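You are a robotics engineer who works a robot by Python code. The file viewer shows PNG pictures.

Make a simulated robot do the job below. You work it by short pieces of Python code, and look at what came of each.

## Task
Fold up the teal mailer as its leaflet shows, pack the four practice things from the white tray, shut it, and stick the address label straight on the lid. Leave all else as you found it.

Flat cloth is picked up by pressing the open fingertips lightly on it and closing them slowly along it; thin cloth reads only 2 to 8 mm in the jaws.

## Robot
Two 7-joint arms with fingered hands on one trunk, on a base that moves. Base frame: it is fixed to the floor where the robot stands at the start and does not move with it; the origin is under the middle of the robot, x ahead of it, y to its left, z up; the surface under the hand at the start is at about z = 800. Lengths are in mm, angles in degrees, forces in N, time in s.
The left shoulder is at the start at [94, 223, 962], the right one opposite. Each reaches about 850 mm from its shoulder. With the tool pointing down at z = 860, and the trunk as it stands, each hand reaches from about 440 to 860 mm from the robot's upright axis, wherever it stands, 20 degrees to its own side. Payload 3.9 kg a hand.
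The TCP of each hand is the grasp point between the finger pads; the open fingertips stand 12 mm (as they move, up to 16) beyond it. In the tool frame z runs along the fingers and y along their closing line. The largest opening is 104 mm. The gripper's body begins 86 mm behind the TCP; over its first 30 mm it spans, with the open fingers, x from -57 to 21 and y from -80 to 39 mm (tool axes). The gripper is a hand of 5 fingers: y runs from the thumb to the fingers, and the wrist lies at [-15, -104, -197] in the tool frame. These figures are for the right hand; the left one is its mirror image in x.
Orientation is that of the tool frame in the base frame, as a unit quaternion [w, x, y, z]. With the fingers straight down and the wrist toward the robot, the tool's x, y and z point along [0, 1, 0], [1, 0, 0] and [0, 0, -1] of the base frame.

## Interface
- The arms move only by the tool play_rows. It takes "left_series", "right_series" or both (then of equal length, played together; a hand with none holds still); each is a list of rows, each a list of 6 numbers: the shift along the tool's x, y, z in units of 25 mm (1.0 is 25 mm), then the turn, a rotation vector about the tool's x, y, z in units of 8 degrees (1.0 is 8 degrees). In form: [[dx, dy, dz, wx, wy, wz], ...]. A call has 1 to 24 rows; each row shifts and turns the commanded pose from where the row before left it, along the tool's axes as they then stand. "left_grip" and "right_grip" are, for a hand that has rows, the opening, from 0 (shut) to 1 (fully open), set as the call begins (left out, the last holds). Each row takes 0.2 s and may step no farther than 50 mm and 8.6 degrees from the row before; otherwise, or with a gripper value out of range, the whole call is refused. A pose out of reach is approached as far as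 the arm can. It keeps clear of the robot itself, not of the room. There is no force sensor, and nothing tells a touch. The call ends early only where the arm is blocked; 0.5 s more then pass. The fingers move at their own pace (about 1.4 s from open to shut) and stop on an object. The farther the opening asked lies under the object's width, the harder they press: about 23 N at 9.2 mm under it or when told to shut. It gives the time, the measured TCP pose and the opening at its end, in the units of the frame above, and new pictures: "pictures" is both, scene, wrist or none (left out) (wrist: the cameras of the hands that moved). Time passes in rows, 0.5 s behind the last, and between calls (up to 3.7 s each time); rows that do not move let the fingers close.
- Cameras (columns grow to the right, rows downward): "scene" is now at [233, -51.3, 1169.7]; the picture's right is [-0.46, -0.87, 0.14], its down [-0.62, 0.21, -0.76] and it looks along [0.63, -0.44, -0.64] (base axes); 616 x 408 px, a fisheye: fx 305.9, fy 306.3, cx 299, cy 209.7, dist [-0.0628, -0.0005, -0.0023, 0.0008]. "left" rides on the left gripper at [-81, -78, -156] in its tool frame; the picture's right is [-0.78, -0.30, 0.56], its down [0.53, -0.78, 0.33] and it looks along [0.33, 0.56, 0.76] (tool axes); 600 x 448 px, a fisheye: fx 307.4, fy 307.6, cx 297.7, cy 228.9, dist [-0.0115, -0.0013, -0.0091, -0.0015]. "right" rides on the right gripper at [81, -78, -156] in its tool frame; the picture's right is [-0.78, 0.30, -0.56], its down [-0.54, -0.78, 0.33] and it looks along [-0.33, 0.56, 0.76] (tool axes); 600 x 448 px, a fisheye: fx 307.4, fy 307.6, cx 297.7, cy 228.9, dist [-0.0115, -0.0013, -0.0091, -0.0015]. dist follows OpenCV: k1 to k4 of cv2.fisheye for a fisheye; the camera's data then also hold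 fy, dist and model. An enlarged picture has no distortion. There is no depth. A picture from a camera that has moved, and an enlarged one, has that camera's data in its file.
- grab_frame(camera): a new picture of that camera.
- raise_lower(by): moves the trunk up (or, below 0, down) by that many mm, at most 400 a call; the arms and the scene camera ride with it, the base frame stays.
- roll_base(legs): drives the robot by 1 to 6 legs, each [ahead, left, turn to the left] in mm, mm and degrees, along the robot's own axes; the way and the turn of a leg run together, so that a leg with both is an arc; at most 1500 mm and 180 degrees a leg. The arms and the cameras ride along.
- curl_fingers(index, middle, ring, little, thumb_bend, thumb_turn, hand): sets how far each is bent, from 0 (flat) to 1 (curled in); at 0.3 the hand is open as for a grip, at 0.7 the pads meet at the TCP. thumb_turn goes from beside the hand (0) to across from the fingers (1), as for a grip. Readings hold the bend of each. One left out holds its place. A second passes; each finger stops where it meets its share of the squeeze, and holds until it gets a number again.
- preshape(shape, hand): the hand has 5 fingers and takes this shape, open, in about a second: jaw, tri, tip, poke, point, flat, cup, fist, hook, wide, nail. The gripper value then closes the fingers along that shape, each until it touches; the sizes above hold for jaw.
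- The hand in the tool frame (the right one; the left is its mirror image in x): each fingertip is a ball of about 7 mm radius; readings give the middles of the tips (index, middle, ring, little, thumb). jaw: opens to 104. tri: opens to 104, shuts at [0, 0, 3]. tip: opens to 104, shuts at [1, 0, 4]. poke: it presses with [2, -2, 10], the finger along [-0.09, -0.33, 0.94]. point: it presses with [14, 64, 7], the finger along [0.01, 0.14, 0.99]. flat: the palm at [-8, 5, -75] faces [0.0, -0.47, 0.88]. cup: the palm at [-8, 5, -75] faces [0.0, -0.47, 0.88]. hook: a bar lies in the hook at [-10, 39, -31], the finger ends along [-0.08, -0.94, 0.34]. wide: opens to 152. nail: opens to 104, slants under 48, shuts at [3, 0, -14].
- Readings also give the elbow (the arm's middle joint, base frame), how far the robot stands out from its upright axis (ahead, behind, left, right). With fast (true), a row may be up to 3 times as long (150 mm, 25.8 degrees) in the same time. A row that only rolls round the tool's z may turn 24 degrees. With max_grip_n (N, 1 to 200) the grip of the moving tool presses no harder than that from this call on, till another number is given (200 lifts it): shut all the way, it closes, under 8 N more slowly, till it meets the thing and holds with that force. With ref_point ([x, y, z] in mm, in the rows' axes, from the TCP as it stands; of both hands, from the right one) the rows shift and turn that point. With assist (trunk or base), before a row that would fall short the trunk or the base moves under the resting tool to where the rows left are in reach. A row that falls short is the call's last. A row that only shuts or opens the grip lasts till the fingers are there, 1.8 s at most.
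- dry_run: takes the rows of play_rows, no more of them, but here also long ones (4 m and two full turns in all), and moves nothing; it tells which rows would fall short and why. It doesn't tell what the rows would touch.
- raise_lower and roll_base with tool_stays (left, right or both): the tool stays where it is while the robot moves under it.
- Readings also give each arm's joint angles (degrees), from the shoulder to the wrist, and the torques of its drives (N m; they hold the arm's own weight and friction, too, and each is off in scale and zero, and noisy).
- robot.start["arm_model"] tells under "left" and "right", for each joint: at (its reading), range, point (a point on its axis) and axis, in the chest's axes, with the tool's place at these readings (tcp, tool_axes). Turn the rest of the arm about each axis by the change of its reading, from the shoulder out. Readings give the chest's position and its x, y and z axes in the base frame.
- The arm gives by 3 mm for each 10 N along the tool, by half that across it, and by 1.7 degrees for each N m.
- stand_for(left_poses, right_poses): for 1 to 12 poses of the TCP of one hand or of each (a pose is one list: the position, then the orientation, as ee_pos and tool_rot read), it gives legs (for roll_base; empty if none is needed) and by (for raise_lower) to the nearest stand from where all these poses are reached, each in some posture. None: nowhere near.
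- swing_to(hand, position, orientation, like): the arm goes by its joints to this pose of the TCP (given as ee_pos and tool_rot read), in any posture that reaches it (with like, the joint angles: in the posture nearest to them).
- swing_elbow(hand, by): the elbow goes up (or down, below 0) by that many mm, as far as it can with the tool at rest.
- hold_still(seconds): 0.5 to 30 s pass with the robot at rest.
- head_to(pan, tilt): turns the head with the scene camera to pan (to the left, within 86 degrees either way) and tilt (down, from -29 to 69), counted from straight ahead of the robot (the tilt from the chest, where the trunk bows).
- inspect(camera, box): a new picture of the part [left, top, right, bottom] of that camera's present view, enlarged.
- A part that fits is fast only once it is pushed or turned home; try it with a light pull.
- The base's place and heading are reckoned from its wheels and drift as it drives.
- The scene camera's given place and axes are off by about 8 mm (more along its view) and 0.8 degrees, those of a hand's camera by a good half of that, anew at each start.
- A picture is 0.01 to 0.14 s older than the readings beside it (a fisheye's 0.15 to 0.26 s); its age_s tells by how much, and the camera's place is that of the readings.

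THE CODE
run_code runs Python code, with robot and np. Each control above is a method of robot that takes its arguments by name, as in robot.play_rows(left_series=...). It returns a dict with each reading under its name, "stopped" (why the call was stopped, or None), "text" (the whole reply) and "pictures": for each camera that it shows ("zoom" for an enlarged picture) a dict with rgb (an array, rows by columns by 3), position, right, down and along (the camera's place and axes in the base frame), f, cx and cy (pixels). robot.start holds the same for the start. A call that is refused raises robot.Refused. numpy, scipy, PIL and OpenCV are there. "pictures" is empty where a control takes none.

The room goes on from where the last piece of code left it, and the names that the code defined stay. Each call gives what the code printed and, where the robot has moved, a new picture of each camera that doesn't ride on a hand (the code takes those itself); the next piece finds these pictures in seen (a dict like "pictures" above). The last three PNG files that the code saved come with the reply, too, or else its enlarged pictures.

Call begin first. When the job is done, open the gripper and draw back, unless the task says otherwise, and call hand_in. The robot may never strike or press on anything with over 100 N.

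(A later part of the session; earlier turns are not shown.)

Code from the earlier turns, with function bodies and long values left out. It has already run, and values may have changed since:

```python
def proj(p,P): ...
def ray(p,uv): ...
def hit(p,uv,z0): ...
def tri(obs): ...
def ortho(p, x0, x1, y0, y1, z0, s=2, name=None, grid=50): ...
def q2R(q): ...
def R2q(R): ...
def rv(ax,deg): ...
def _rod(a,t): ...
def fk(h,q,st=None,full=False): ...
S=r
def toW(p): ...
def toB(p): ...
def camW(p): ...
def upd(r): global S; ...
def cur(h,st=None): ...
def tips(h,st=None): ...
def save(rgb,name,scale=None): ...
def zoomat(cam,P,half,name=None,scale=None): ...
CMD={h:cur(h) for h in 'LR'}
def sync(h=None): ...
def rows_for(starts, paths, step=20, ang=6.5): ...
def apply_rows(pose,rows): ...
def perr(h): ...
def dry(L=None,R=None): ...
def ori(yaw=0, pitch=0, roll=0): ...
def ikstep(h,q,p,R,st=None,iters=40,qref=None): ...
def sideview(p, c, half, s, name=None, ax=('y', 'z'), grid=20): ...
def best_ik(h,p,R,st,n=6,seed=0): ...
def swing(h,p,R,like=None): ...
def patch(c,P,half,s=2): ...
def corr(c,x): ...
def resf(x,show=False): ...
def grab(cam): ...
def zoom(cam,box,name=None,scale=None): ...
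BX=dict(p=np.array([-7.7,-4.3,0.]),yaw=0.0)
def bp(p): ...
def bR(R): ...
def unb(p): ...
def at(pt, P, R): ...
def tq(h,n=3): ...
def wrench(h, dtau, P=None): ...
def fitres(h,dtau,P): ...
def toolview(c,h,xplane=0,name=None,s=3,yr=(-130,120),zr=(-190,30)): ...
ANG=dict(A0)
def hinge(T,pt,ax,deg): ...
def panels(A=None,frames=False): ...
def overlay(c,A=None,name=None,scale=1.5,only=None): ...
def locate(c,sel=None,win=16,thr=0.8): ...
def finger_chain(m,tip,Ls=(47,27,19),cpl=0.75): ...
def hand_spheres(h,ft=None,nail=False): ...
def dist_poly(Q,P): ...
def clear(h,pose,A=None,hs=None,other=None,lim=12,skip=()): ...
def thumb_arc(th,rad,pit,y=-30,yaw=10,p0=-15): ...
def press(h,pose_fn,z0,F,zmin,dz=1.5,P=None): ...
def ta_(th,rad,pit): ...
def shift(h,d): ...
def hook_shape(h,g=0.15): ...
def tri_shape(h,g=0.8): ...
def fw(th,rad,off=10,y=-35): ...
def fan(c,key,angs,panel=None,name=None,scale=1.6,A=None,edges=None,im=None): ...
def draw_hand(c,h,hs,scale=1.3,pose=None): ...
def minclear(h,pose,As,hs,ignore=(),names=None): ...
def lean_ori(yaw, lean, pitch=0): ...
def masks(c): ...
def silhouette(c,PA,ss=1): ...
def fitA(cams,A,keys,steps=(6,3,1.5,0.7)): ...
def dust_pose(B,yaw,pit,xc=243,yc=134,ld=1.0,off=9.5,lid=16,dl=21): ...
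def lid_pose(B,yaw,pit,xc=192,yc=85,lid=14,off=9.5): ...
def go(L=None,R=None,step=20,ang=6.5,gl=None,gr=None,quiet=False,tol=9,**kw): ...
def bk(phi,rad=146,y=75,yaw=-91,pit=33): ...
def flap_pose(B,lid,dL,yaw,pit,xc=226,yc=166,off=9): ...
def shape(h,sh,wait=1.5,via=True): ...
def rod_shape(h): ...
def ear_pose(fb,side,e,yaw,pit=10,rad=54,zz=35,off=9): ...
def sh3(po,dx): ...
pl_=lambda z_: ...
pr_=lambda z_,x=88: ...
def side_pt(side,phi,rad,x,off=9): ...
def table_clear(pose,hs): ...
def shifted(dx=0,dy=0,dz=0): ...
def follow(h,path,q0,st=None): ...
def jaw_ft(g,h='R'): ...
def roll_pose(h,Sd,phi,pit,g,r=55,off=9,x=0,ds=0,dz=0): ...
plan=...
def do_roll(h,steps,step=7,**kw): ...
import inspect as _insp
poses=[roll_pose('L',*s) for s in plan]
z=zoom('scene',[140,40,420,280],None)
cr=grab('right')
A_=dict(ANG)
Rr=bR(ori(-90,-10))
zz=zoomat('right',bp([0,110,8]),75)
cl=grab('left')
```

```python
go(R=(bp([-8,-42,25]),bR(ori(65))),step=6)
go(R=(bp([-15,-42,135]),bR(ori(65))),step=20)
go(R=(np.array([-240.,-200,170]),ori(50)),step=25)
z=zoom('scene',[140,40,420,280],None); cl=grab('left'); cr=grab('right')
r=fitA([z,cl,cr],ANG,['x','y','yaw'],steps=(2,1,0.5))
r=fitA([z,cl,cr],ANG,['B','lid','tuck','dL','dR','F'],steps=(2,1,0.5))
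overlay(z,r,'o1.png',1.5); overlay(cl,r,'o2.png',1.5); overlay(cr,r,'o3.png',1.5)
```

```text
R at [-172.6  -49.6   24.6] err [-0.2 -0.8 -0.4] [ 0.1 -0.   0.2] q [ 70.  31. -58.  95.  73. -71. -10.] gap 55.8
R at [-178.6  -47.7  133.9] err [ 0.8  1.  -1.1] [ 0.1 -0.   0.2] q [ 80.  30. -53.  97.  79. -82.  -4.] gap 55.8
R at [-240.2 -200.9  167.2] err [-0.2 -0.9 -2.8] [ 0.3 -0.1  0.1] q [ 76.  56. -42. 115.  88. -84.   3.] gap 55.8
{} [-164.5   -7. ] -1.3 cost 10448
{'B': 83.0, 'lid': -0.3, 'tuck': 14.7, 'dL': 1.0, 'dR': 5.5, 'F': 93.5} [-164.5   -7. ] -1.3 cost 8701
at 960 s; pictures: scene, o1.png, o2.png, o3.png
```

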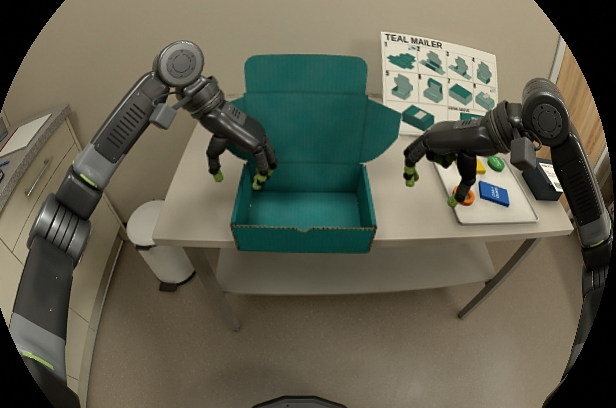

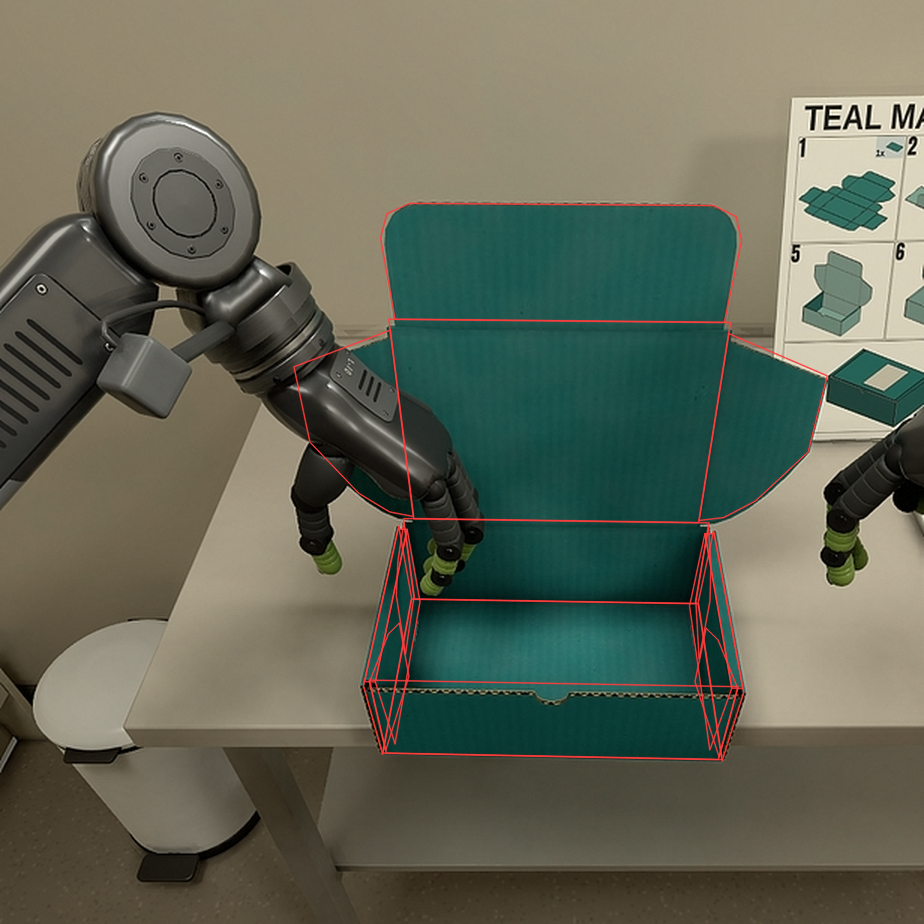

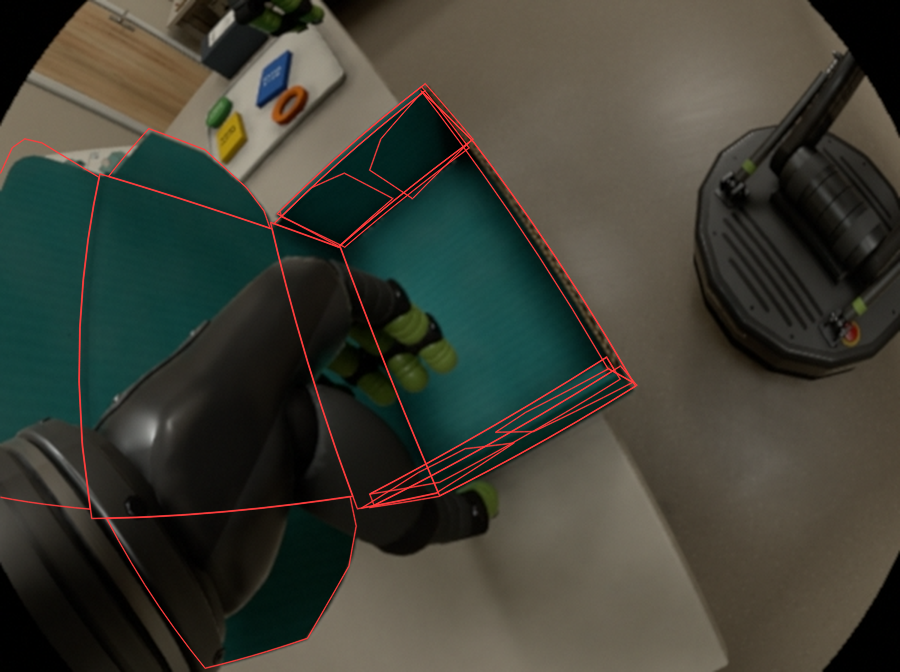

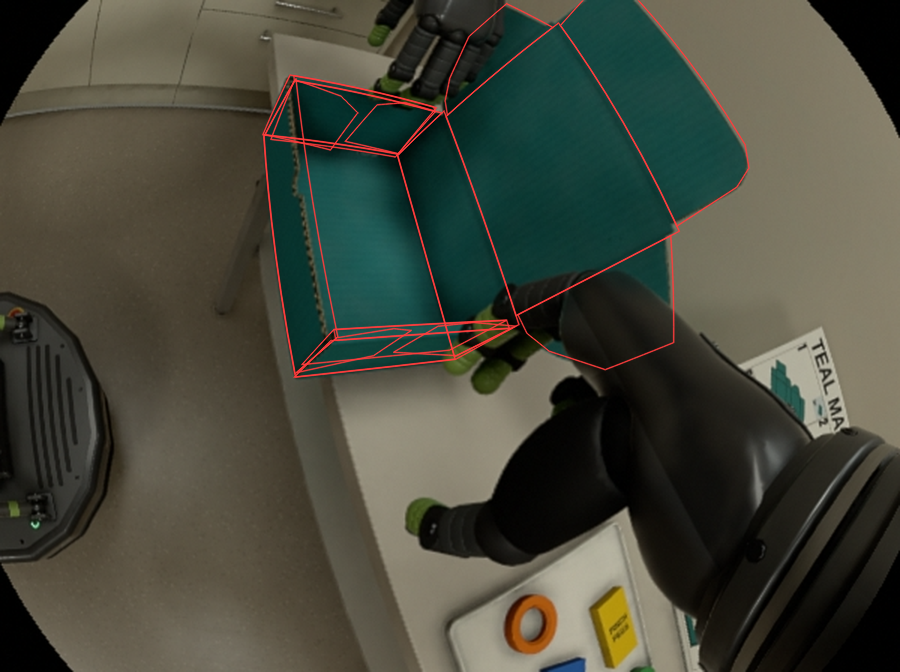

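```python
ANG.update(B=83,lid=0,tuck=12,dL=1,dR=5,F=89)
Rr=bR(ori(-90,-10))
go(L=(bp([-11,116,48]),Rr),step=12)
go(L=CMD['L'],gl=0.0,max_grip_n=10); upd(robot.hold_still(seconds=1.0))
print(S['left_finger_gap'],perr('L'))
BXold=dict(p=BX['p'].copy(),yaw=BX['yaw'])
BX['p']=np.array([-118.,-7.,0.]); BX['yaw']=0.
go(L=(bp([-11,116,48.5]),bR(ori(-90,-10))),step=5,ang=0.5)
go(L=CMD['L'],gl=0.5,max_grip_n=200); upd(robot.hold_still(seconds=0.8))
go(L=(bp([-14,116,125]),bR(ori(-90,-10))),step=12)
go(L=(bp([-110,170,150]),bR(ori(-70,0))),step=20)
z=zoom('scene',[140,40,420,280],None); cl=grab('left'); cr=grab('right')
r=fitA([z,cl,cr],ANG,['x','y','yaw'],steps=(2,1,0.5))
overlay(z,ANG,'o1.png',1.5); overlay(cr,ANG,'o3.png',1.5)
```

```text
L at [-172.8  108.6   49. ] err [ 0.  -0.6  1. ] [-0.1  0.4  0.3] q [ 76.  28. -55.  82.  86. -91. -44.] gap 51.4
L at [-172.9  108.4   49.3] err [-0.  -0.8  1.3] [-0.4  0.4  0.2] q [ 76.  28. -55.  82.  86. -91. -44.] gap 3.4
3.7 (array([-0.1, -0.9,  1.3]), array([-0.4,  0.4,  0.2]))
L at [-128.9  108.9   48.2] err [ 0.1 -0.1 -0.3] [-0.3  0.3  0.1] q [ 79.  22. -55.  68.  84. -91. -50.] gap 3.7
L at [-128.8  108.9   48.1] err [ 0.2 -0.1 -0.4] [-0.3  0.4  0.3] q [ 79.  22. -55.  68.  84. -91. -50.] gap 51.8
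L at [-131.5  107.1  124.8] err [ 0.5 -1.9 -0.2] [-0.3  0.3  0.1] q [ 87.  22. -54.  68.  88. -97. -46.] gap 51.8
L at [-226.7  164.   150.6] err [1.3 1.  0.6] [-0.2  0.2  0.1] q [ 74.  45. -42. 105.  92. -88. -17.] gap 51.8
{} [-115.5   -3.8] 1.4 cost 7226
at 975 s; pictures: scene, o1.png, o3.png
```

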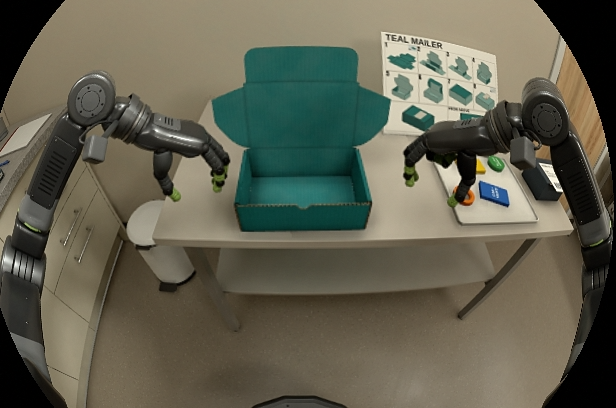

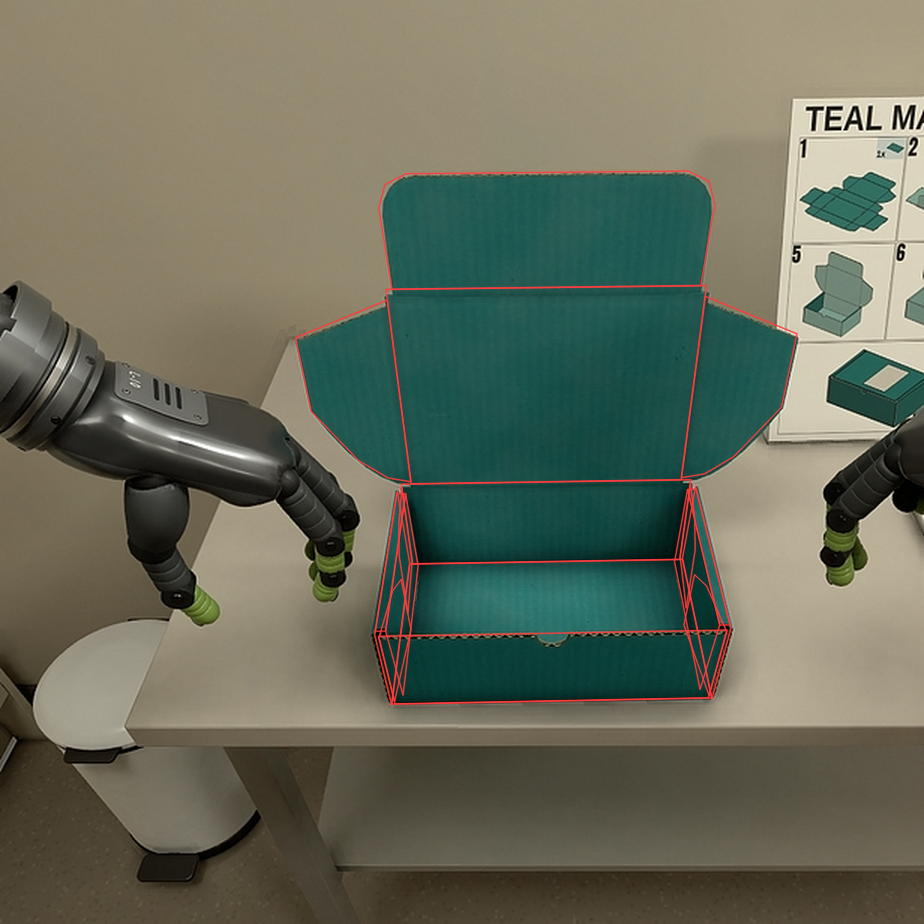

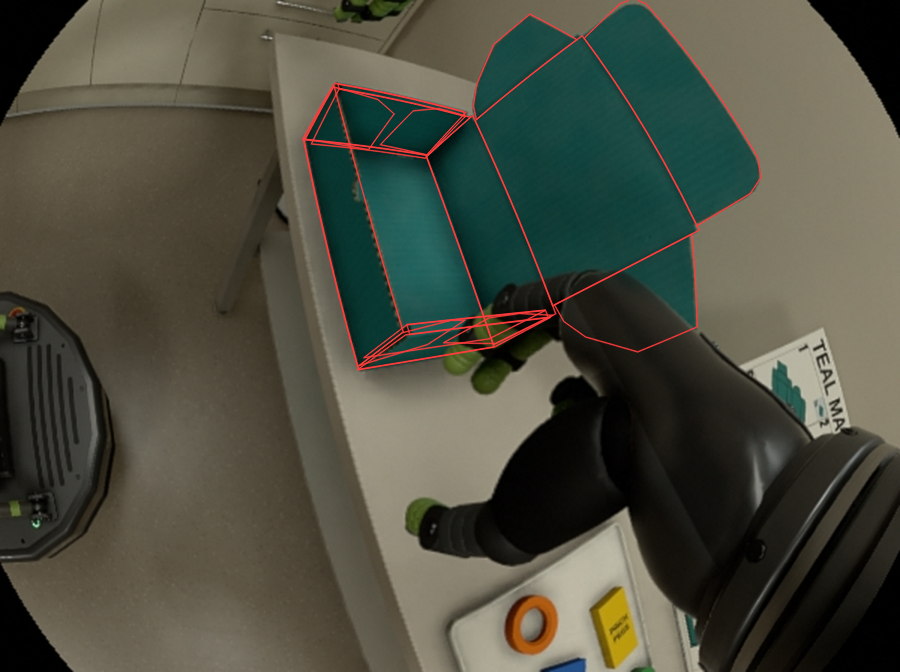

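```python
shape('R','jaw')
tgt=(np.array([-250.,-330,150]),ori(10,10))
print(dry(R=tgt))
go(R=tgt,step=25)
upd(robot.head_to(pan=-35,tilt=35))
c=grab('scene'); cr=grab('right')
z=zoomat('scene',[-40,-480,10],85)
save(z['rgb'],'z1.png'); save(cr['rgb'],'r.png')
ortho(z,-200,140,-680,-300,15,2.4,'ortho.png',50)
```

```text
jaw [[5.8, 57.9, 2.9], [-11.3, 59.2, 4.0], [-26.3, 59.0, 0.3], [-42.5, 57.8, -18.6], [-0.5, -59.2, 2.1]]
every row is in reach
right fingertips at the last pose, as now bent (base frame): [[476.0, -181.0, 956.0], [474.0, -198.0, 955.0], [470.0, -214.0, 959.0], [462.0, -228.0, 978.0], [362.0, -164.0, 937.0]]
R at [-249.8 -330.8  149.4] err [ 0.2 -0.8 -0.6] [0.1 0.  0.3] q [ 58.  87. -37. 128.  72. -61.  35.] gap 96.4
at 983 s; pictures: scene, z1.png, r.png, ortho.png
```

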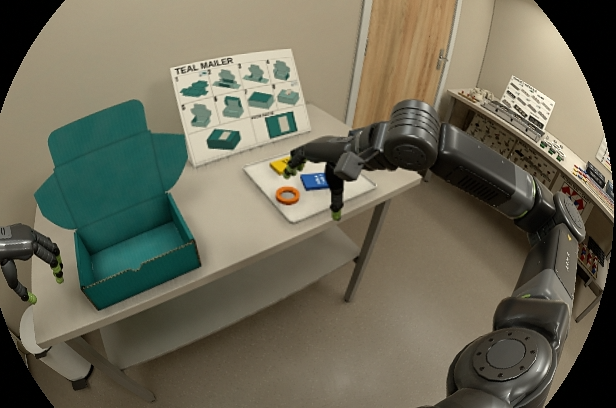

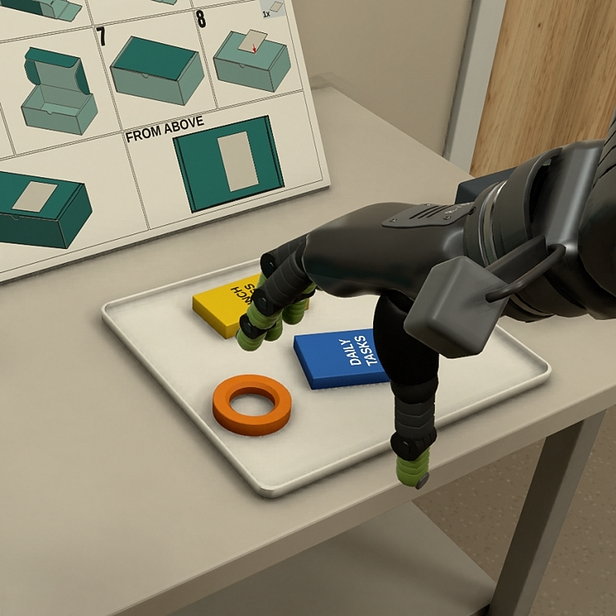

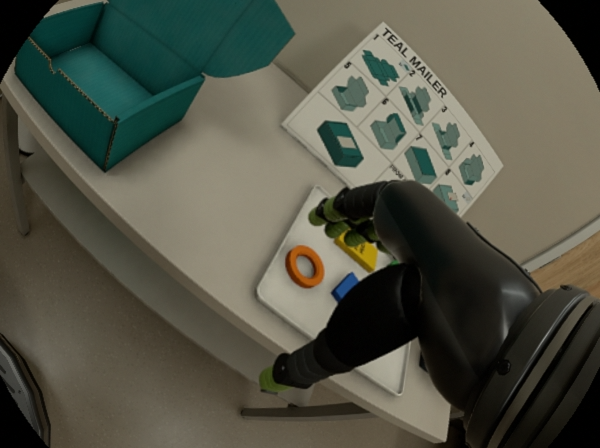

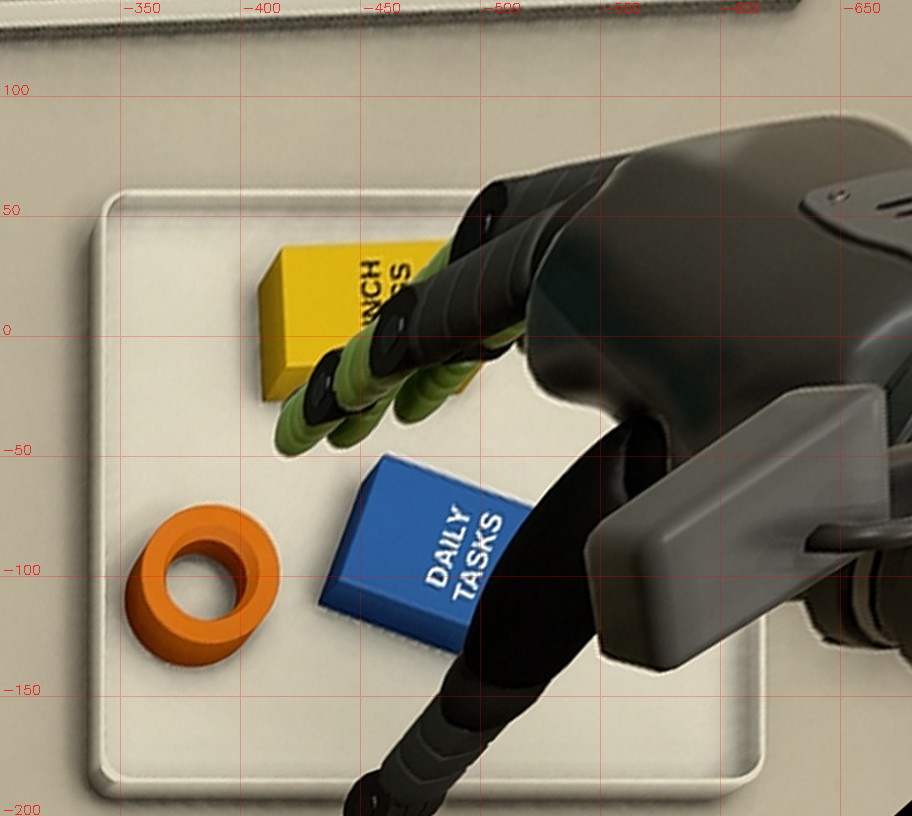

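```python
tgt=(np.array([-250.,-640,140]),ori(-5,10))
print(dry(R=tgt))
go(R=tgt,step=25)
cr=grab('right')
z=zoomat('scene',[-40,-480,10],70)
zr=zoomat('right',[-40,-470,10],110)
save(np.hstack([z['rgb'][:600],zr['rgb']]),'z1.png')
ortho(z,-200,100,-640,-320,15,2.8,'ortho.png',50)
ortho(zr,-200,100,-640,-320,15,2.8,'ortho2.png',50)
```

```text
every row is in reach
right fingertips at the last pose, as now bent (base frame): [[359.0, -484.0, 946.0], [353.0, -500.0, 945.0], [346.0, -515.0, 949.0], [333.0, -526.0, 967.0], [253.0, -438.0, 927.0]]
R at [-249.9 -640.2  138.9] err [ 0.1 -0.2 -1.1] [ 0.3  0.  -0.1] q [ 58. 100. -50.  83. 106. -45. -13.] gap 96.4
at 989 s; pictures: scene, z1.png, ortho.png, ortho2.png
```

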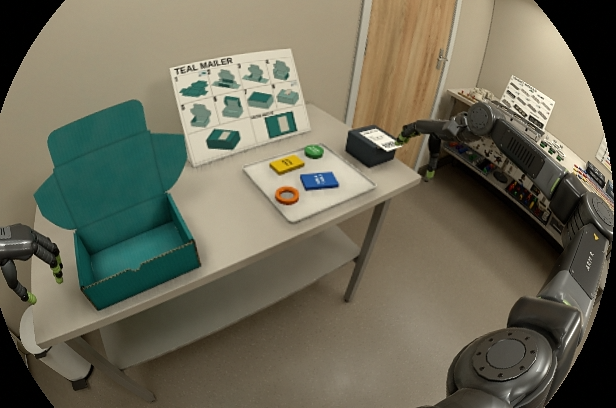

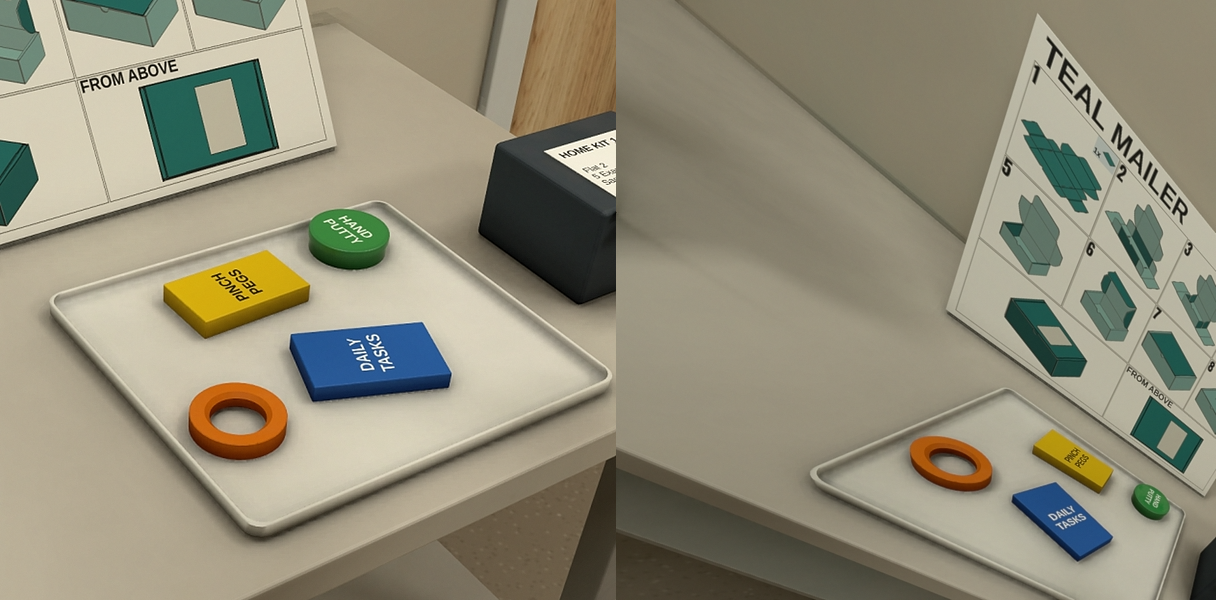

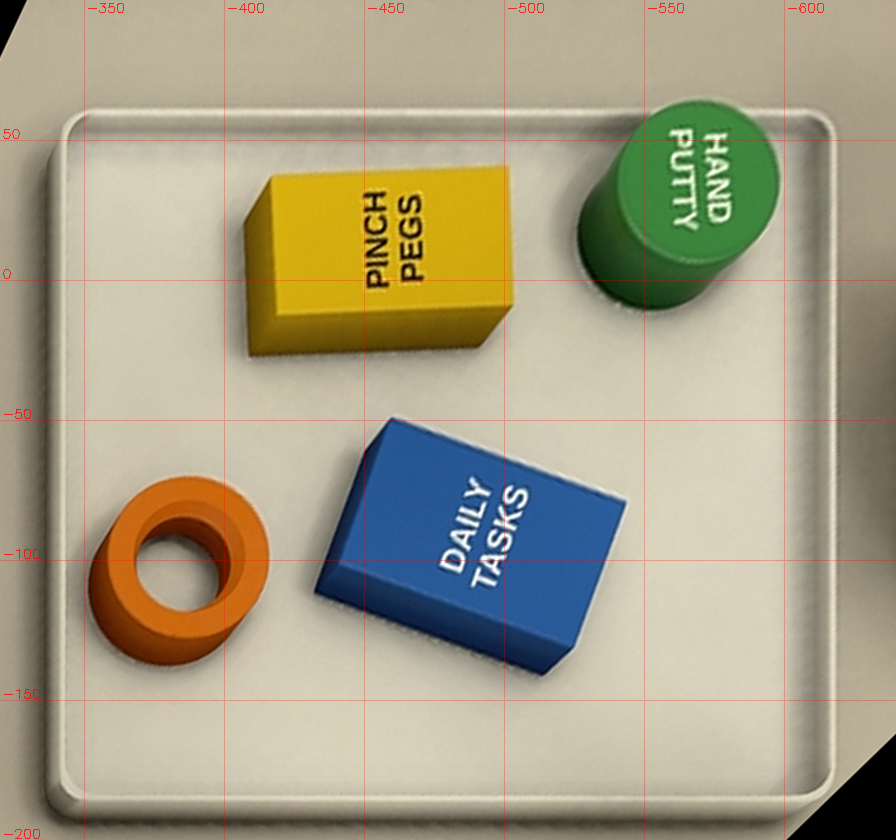

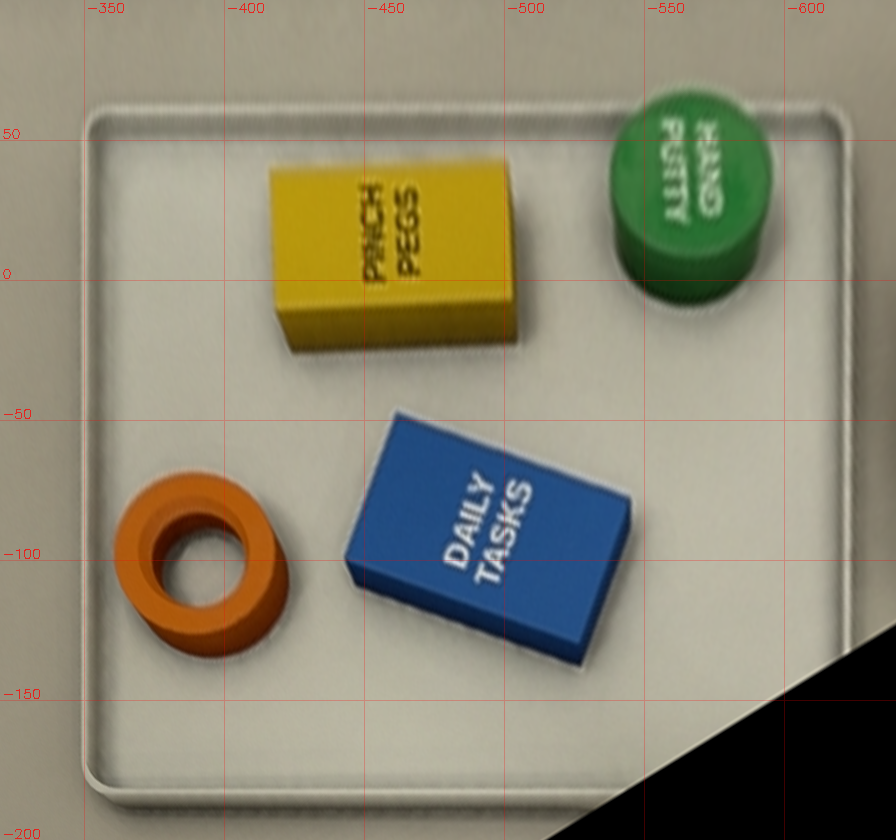

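```python
def o2w(px,x1=100,y1=-320,s=2.8,z=15): return np.array([x1-px[1]/s,y1-px[0]/s,z],float)
def tri2(c1,P1,c2,P2):
    A=np.zeros((3,3));b=np.zeros(3)
    for c,P in ((c1,P1),(c2,P2)):
        d=P-c['position']; d/=np.linalg.norm(d); M=np.eye(3)-np.outer(d,d); A+=M; b+=M@c['position']
    X=np.linalg.solve(A,b)
    d=P1-c1['position']; d/=np.linalg.norm(d); v=X-c1['position']
    return X,np.linalg.norm(v-d*(v@d))
pairs={'y1':((272,177),(270,169)),'y2':((509,166),(508,160)),'y3':((513,305),(512,299)),'y4':((277,315),(275,309)),
'b1':((392,418),(397,412)),'b2':((626,501),(631,497)),'b3':((574,647),(579,642)),'b4':((340,563),(345,557)),
'ring':((189,557),(194,552)),'green':((698,181),(691,172)),
'yb4':((250,355),(291,352)),'yb3':((479,346),(517,343)),'bb4':((315,592),(356,586)),'bb3':((543,675),(582,666)),
'trayrim':((66,785),(88,780))}
OBJ={}
for k,(a,b) in pairs.items():
    X,e=tri2(z,o2w(a),zr,o2w(b)); OBJ[k]=X; print(k,np.round(X,1),round(e,1))
print(z['position'],zr['position'])
```

```text
y1 [  37.  -417.1   15.8] 0.8
y2 [  40.7 -501.6   15.8] 0.6
y3 [  -8.8 -503.    15.8] 0.6
y4 [ -12.4 -418.8   15.7] 0.7
b1 [ -46.9 -461.6   13.8] 0.7
b2 [ -76.8 -545.4   13.6] 0.5
b3 [-128.9 -526.8   13.6] 0.6
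b4 [ -98.7 -442.9   13.7] 0.8
ring [ -96.7 -388.8   13.6] 0.6
green [  32.3 -566.4   18.4] 0.8
yb4 [ -12.2 -418.7    3.1] 0.6
yb3 [  -8.6 -502.9    2.9] 0.7
bb4 [ -98.8 -442.7    2.6] 0.5
bb3 [-128.3 -527.1    1.9] 0.7
trayrim [-175.2 -347.3    9.1] 0.3
[-560.8  -56.9  480.9] [-346.2 -544.   277. ]
at 989 s; pictures: none, as the robot has not moved
```

```python
print(S['robot x, y, heading'],S['stands out'],np.round(toW(S['chest position'])))
OBJ['blue']=np.mean([OBJ[k] for k in ('b1','b2','b3','b4')],0); OBJ['yellow']=np.mean([OBJ[k] for k in ('y1','y2','y3','y4')],0)
print(OBJ['blue'],OBJ['yellow'])
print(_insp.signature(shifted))
st=shifted(150,-130,0) if len(_insp.signature(shifted).parameters)>=3 else None
print(type(st), st.keys() if hasattr(st,'keys') else st)
```

```text
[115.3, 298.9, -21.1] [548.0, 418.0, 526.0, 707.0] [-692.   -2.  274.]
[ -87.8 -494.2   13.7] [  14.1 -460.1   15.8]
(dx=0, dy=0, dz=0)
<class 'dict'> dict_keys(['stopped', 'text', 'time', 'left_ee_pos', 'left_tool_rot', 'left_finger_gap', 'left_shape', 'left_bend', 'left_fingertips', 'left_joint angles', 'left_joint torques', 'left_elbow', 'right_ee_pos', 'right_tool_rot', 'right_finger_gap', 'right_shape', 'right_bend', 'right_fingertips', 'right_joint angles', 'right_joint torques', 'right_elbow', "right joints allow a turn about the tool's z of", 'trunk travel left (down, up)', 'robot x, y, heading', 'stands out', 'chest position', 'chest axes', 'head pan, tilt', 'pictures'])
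at 989 s; pictures: none, as the robot has not moved
```

```python
picks={'blue':(np.array([-87.8,-494.2,15.]),ori(-19.6)),'yellow':(np.array([14.1,-460.1,15.]),ori(2.5)),'ring':(np.array([-96.7,-388.8,15.]),ori(0)),
       'green':(np.array([32.3,-566.4,17.5]),ori(68)),'green2':(np.array([32.3,-566.4,17.5]),ori(-60))}
places={'blue':(bp([10,47,16]),bR(ori(0))),'yellow':(bp([10,-45,16]),bR(ori(0))),'up':(bp([0,47,125]),bR(ori(0))),'green':(bp([10,-45,30]),bR(ori(40)))}
q0=np.array(S['right_joint angles'],float)
for d in ((150,-130),(170,-180),(150,-220)):
    st=shifted(d[0],d[1],0); print(d)
    for k,ps in list(picks.items())+[('pl_'+k,v) for k,v in places.items()]:
        q,e1,e2,el=ikstep('R',np.array([60,50,-50,90,80,-60,0.]),ps[0],ps[1],st=st,iters=100)
        print('  ',k,np.round(q),round(float(e1),1),np.round(el))
```

```text
(150, -130)
   blue [ 57.  76. -55. 122.  45. -74.  68.] 0.0 [-424. -667.  216.]
   yellow [ 66.  61. -58. 100.  56. -64.  35.] 0.0 [-350. -632.  187.]
   ring [ 63.  67. -62. 128.  45. -75.  61.] 0.0 [-379. -648.  196.]
   green [ 77.  49. -52.  42. 101. -88. -79.] 0.0 [-285. -589.  200.]
   green2 [ 82.  56. -76.  85.  44. -89.  89.] 0.0 [-307. -612.  219.]
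   pl_blue [ 94. -10. -97.  88.  50. -89.  99.] 0.0 [-185. -274.  246.]
   pl_yellow [ 96.   6. -98. 105.  50. -89. 102.] 0.0 [-175. -364.  256.]
   pl_up [116. -10. -96.  90.  71. -87. 100.] 0.0 [-199. -274.  363.]
   pl_green [ 84.  17. -83. 108.  50. -72.  51.] 0.0 [-193. -430.  195.]
(170, -180)
   blue [ 63.  72. -63. 130.  42. -82.  77.] 0.0 [-381. -710.  210.]
   yellow [ 68.  59. -62. 108.  51. -69.  45.] 0.0 [-319. -675.  186.]
   ring [ 71.  61. -72. 133.  42. -81.  71.] 0.0 [-324. -680.  195.]
   green [ 71.  54. -51.  62. 102. -82. -67.] 0.0 [-295. -659.  186.]
   green2 [ 87.  55. -84.  94.  47. -93.  99.] 0.0 [-280. -658.  232.]
   pl_blue [ 93. -19. -96.  79.  49. -91.  99.] 0.0 [-183. -275.  239.]
   pl_yellow [ 97.  -4. -99.  99.  52. -90. 105.] 0.0 [-158. -361.  261.]
   pl_up [116. -19. -95.  81.  71. -88. 100.] 0.0 [-195. -274.  358.]
   pl_green [ 87.   9. -86. 105.  49. -74.  58.] 0.0 [-162. -431.  205.]
(150, -220)
   blue [ 73.  64. -73. 127.  42. -86.  82.] 0.0 [-354. -729.  207.]
   yellow [ 72.  52. -66. 104.  49. -71.  49.] 0.0 [-305. -691.  183.]
   ring [ 78.  53. -79. 129.  42. -84.  76.] 0.0 [-299. -690.  199.]
   green [ 73.  50. -52.  62. 100. -80. -63.] 0.0 [-294. -681.  183.]
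   green2 [ 90.  48. -88.  90.  49. -94. 102.] 0.0 [-269. -672.  238.]
   pl_blue [ 81. -23. -83.  66.  34. -96.  88.] 35.5 [-222. -295.  186.]
   pl_yellow [ 94. -10. -96.  88.  50. -89.  99.] 0.0 [-185. -366.  246.]
   pl_up [116. -23. -98.  69.  75. -84.  98.] 28.7 [-224. -295.  358.]
   pl_green [ 87.   2. -86.  94.  50. -72.  54.] 0.0 [-181. -431.  206.]
at 989 s; pictures: none, as the robot has not moved
```

```python
Lp=(np.array([-380.,400,150]),ori(-10,10))
Rp=(np.array([-340.,-380,170]),ori(-10,5))
print(dry(L=Lp,R=Rp))
go(L=Lp,R=Rp,step=25)
r=robot.roll_base(legs=[[150,-125,0]]); upd(r); sync(['L','R'])
print(r['stopped'],S['robot x, y, heading'],np.round(toW(S['chest position'])),cur('L')[0],cur('R')[0])
tri_shape('R',0.75)
upd(robot.head_to(pan=-20,tilt=45))
```

```text
every row is in reach
left fingertips at the last pose, as now bent (base frame): [[589.0, 529.0, 952.0], [598.0, 543.0, 952.0], [606.0, 557.0, 956.0], [613.0, 570.0, 968.0], [535.0, 568.0, 942.0]]
right fingertips at the last pose, as now bent (base frame): [[369.0, -214.0, 971.0], [361.0, -229.0, 970.0], [353.0, -243.0, 974.0], [341.0, -254.0, 993.0], [267.0, -158.0, 962.0]]
L at [-380.3  399.5  151.2] err [-0.3 -0.5  1.2] [-0.3 -0.1  0. ] q [ 60. 129. -55. 138. 103. -29.   7.] gap 51.8
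R at [-338.6 -377.5  169.2] err [ 1.4  2.5 -0.8] [0.1 0.  0. ] q [ 51. 113. -31. 139.  78. -59.  55.] gap 96.4
None [214.0, 127.9, -21.0] [-543. -126.  276.] [-228.   274.4  151.8] [-185.8 -503.6  168.9]
at 1000 s; pictures: scene
```

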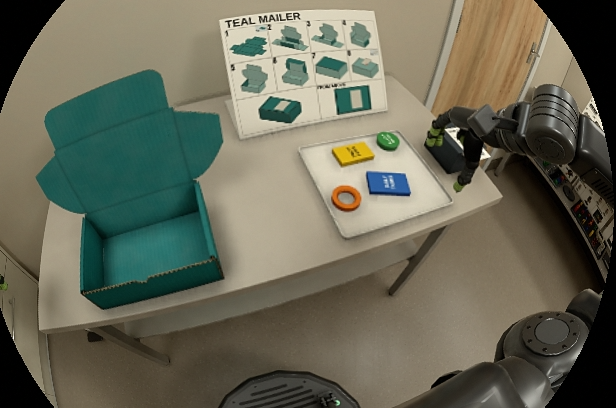

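```python
z=zoomat('scene',[-40,-480,10],75)
zr=zoomat('right',[-40,-470,10],130)
ortho(z,-200,100,-640,-320,14,2.8,'ortho.png',50)
ortho(zr,-200,100,-640,-320,14,2.8,'ortho2.png',50)
zb=zoomat('scene',bp([20,0,110]),120)
print(BX)
fitA([zb],ANG,['x','y','yaw'],steps=(2,1,0.5))
lf=zoom('scene',[212,0,392,150],None); 
import cv2
save(cv2.resize(lf['rgb'],None,fx=1.8,fy=1.8,interpolation=cv2.INTER_CUBIC),'leaf.png')
```

```text
{'p': array([-115.5,   -3.8,    0. ]), 'yaw': 1.4000000000000001}
{} [-115.   -2.] 1.0 cost 2487
at 1000 s; pictures: ortho.png, ortho2.png, leaf.png
```

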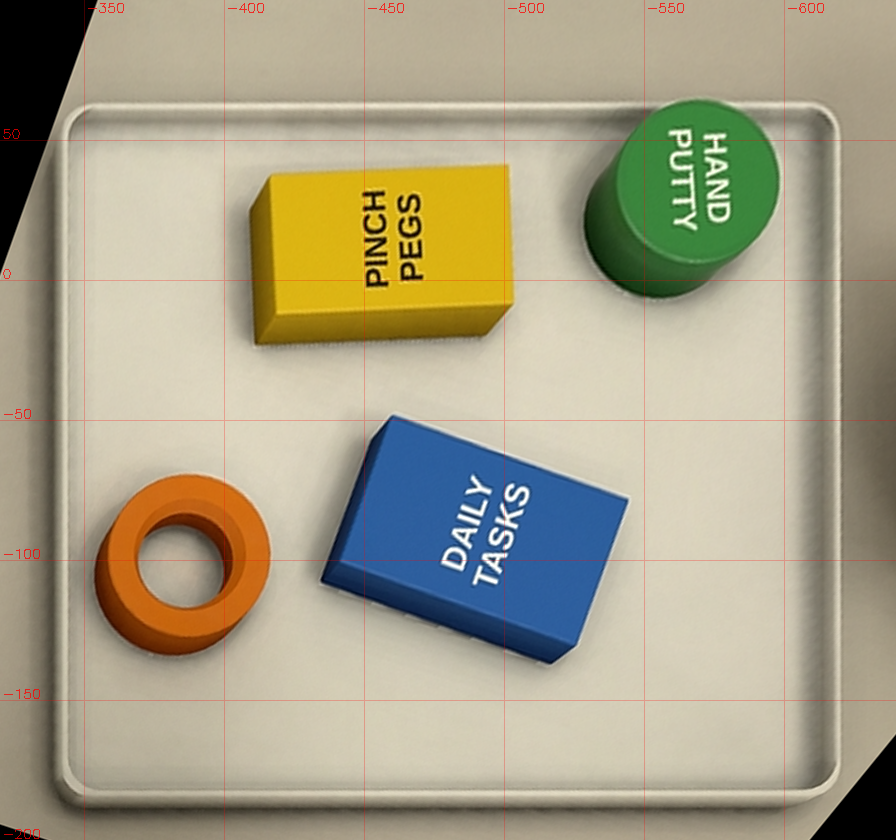

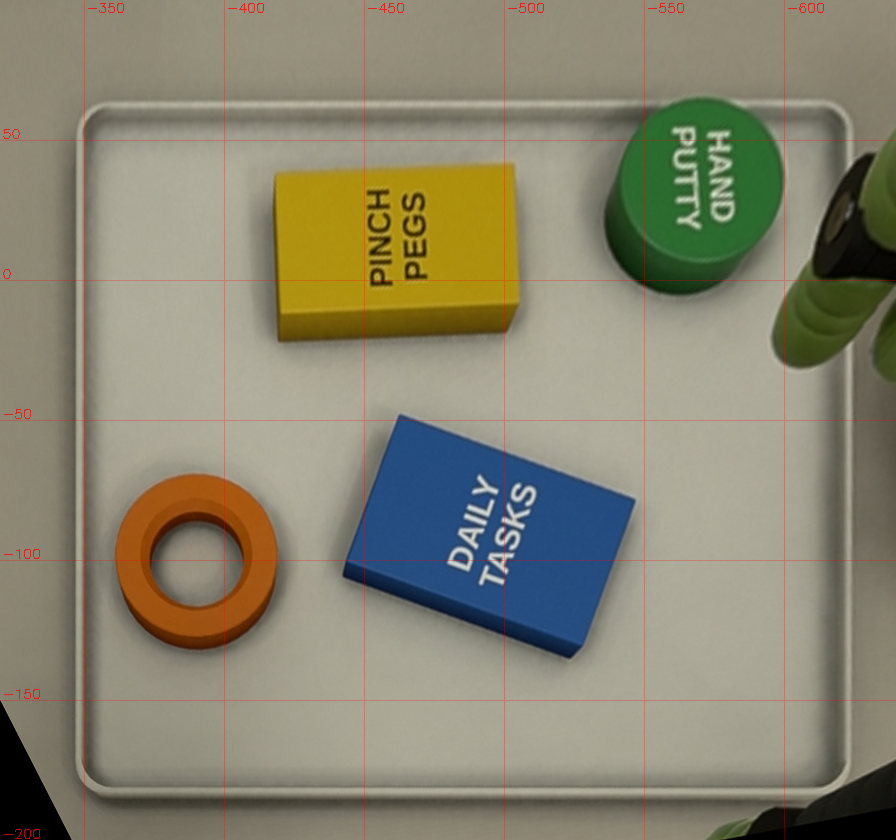

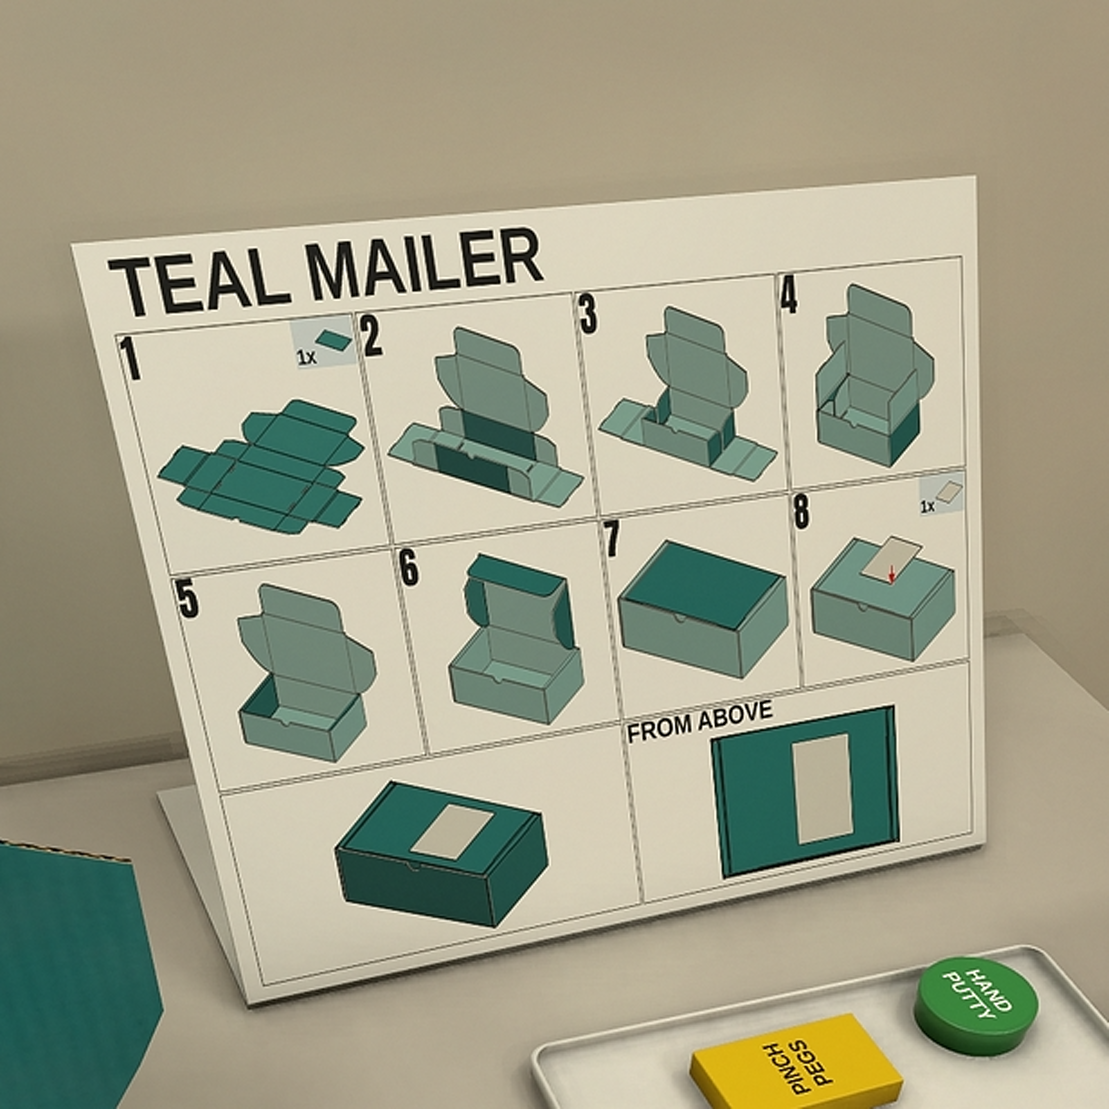

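```python
def pick(P,yaw,z,gopen,F=12,hover=70):
    R=ori(yaw)
    up=(np.array([P[0],P[1],z+hover]),R)
    d=dry(R=[up,(np.array([P[0],P[1],z]),R)])
    print(d.split('\n')[0] if isinstance(d,str) else d)
    go(R=up,step=25,gr=gopen)
    e=perr('R')[0]; e[2]=0
    go(R=(np.array([P[0],P[1],z+20])-e,R),step=12)
    e=e+perr('R')[0]*0  # keep
    go(R=(np.array([P[0],P[1],z])-e,R),step=5)
    print('tips',np.round(tips('R')[[0,1,4]] if isinstance(tips('R'),np.ndarray) else [tips('R')[i] for i in (0,1,4)],1).tolist())
def close(F=12):
    go(R=CMD['R'],gr=0.0,max_grip_n=F); upd(robot.hold_still(seconds=0.8))
    print('gap',S['right_finger_gap'],np.round([tips('R')[i] for i in (0,1,4)],1).tolist(),perr('R')[0])
pick((-89.4,-494.5),-19.6,15.5,0.72)
cr=grab('right'); z=zoomat('scene',[-89,-494,10],50)
save(np.hstack([cr['rgb'],z['rgb'][80:528]]),'v.png')
```

```text
every row is in reach
R at [ -90.5 -493.4   86.3] err [-1.1  1.1  0.8] [ 0.1  0.1 -0.1] q [ 44.  71. -25. 124.  52. -89.  57.] gap 73.5
R at [ -89.7 -493.6   36.3] err [-1.4  1.9  0.8] [ 0.2  0.  -0.1] q [ 37.  72. -27. 123.  46. -82.  60.] gap 73.5
R at [ -88.8 -496.1   16. ] err [-0.5 -0.5  0.5] [ 0.  -0.2  0. ] q [ 34.  71. -28. 122.  43. -79.  61.] gap 73.5
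tips [[-44.5, -502.4, 12.1], [-49.6, -519.7, 12.3], [-131.6, -481.0, 12.8]]
at 1005 s; pictures: scene, v.png
```

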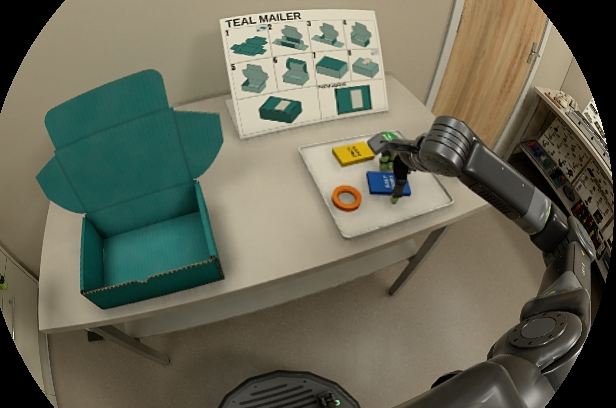

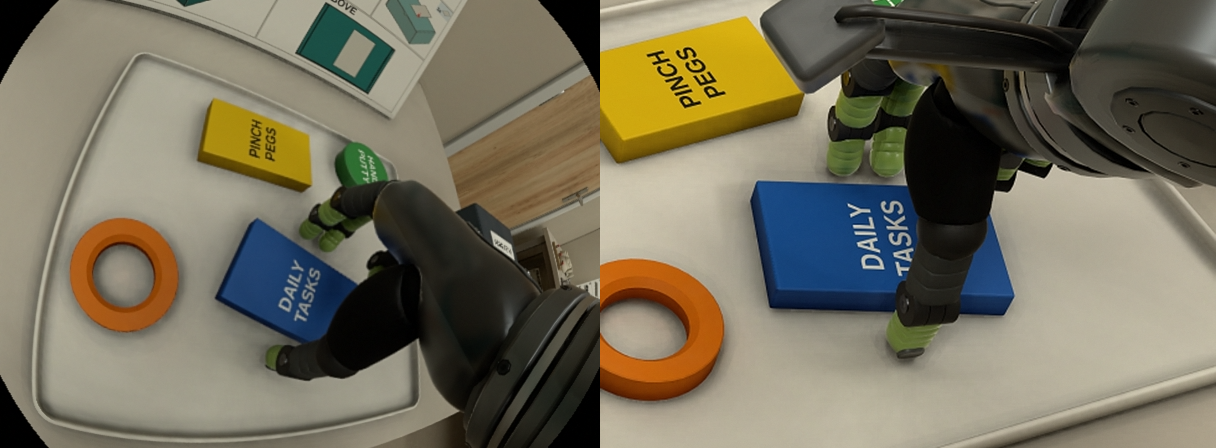

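```python
p,R=CMD['R']; go(R=(p+[0,0,-1.8],R),step=2)
close(12)
p,R=CMD['R']; go(R=(p+[0,0,30],R),step=8)
print(S['right_finger_gap'])
cr=grab('right'); z=zoomat('scene',[-89,-494,30],50)
save(np.hstack([cr['rgb'],z['rgb'][80:528]]),'v.png')
```

```text
R at [ -88.8 -496.6   16.1] err [-0.5 -1.   2.4] [-0.2 -0.5 -0.1] q [ 34.  72. -28. 122.  43. -79.  61.] gap 73.5
R at [ -89.2 -496.4   15.9] err [-0.9 -0.8  2.2] [ 0.  -0.3 -0.1] q [ 34.  72. -28. 122.  43. -79.  61.] gap 58.5
gap 53.4 [[-56.2, -498.5, 12.1], [-62.2, -515.9, 11.9], [-123.7, -484.0, 12.6]] [-0.8 -0.7  2.1]
R at [ -89.5 -496.2   43.5] err [-1.2 -0.6 -0.2] [ 0.1 -0.1  0. ] q [ 38.  72. -26. 123.  47. -83.  59.] gap 49.4
49.4
at 1008 s; pictures: scene, v.png
```

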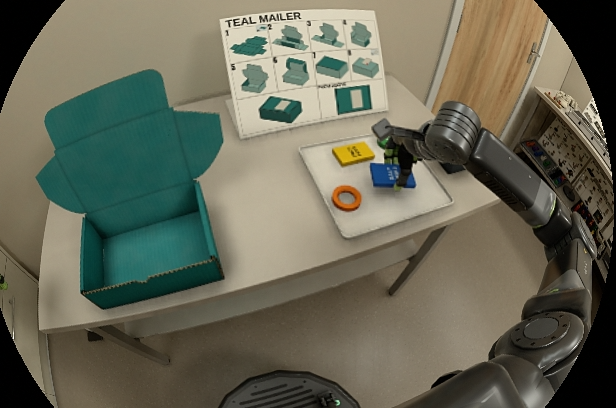

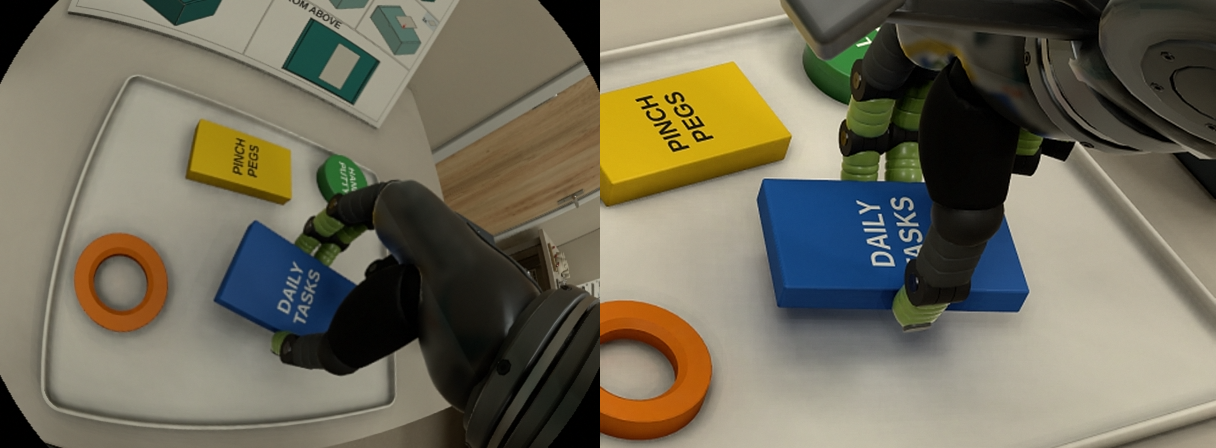

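```python
hsR=hand_spheres('R')
def carry_to(bxy,z,yaw=0,zc=122):
    p,R=CMD['R']
    way=[(np.array([min(p[0],-60),p[1],zc]),R),(np.array([-125,-330,zc]),bR(ori(yaw))),(bp([-8,bxy[1],zc]),bR(ori(yaw))),(bp([bxy[0],bxy[1],zc-15]),bR(ori(yaw)))]
    end=(bp([bxy[0],bxy[1],z]),bR(ori(yaw)))
    hs_=hand_spheres('R')
    print('clear',clear('R',way[-1],ANG,hs_,lim=15)[:3],[c for c in clear('R',end,ANG,hs_,lim=15) if c[2] not in('base','table')][:4])
    d=dry(R=way+[end]); print(d.split('\n')[0] if isinstance(d,str) else d)
    return way,end
way,end=carry_to((8,47),15.5)
go(R=(CMD['R'][0]+[0,0,60],CMD['R'][1]),step=15)
go(R=way,step=22)
print(S['right_finger_gap'])
cr=grab('right'); save(cr['rgb'],'v.png')
```

```text
clear [] [(13, 'middle1', 'B'), (13, 'middle2', 'B')]
every row is in reach
R at [ -90.3 -495.9  103.6] err [-2.  -0.4 -0.1] [ 0.2  0.  -0.1] q [ 47.  70. -24. 123.  54. -92.  56.] gap 49.3
R at [-107.2   43.8  107.4] err [ 0.6 -1.3  0.4] [0.  0.4 0. ] q [106.  -8. -91.  90.  62. -93.  98.] gap 48.8
48.8
at 1016 s; pictures: scene, v.png
```

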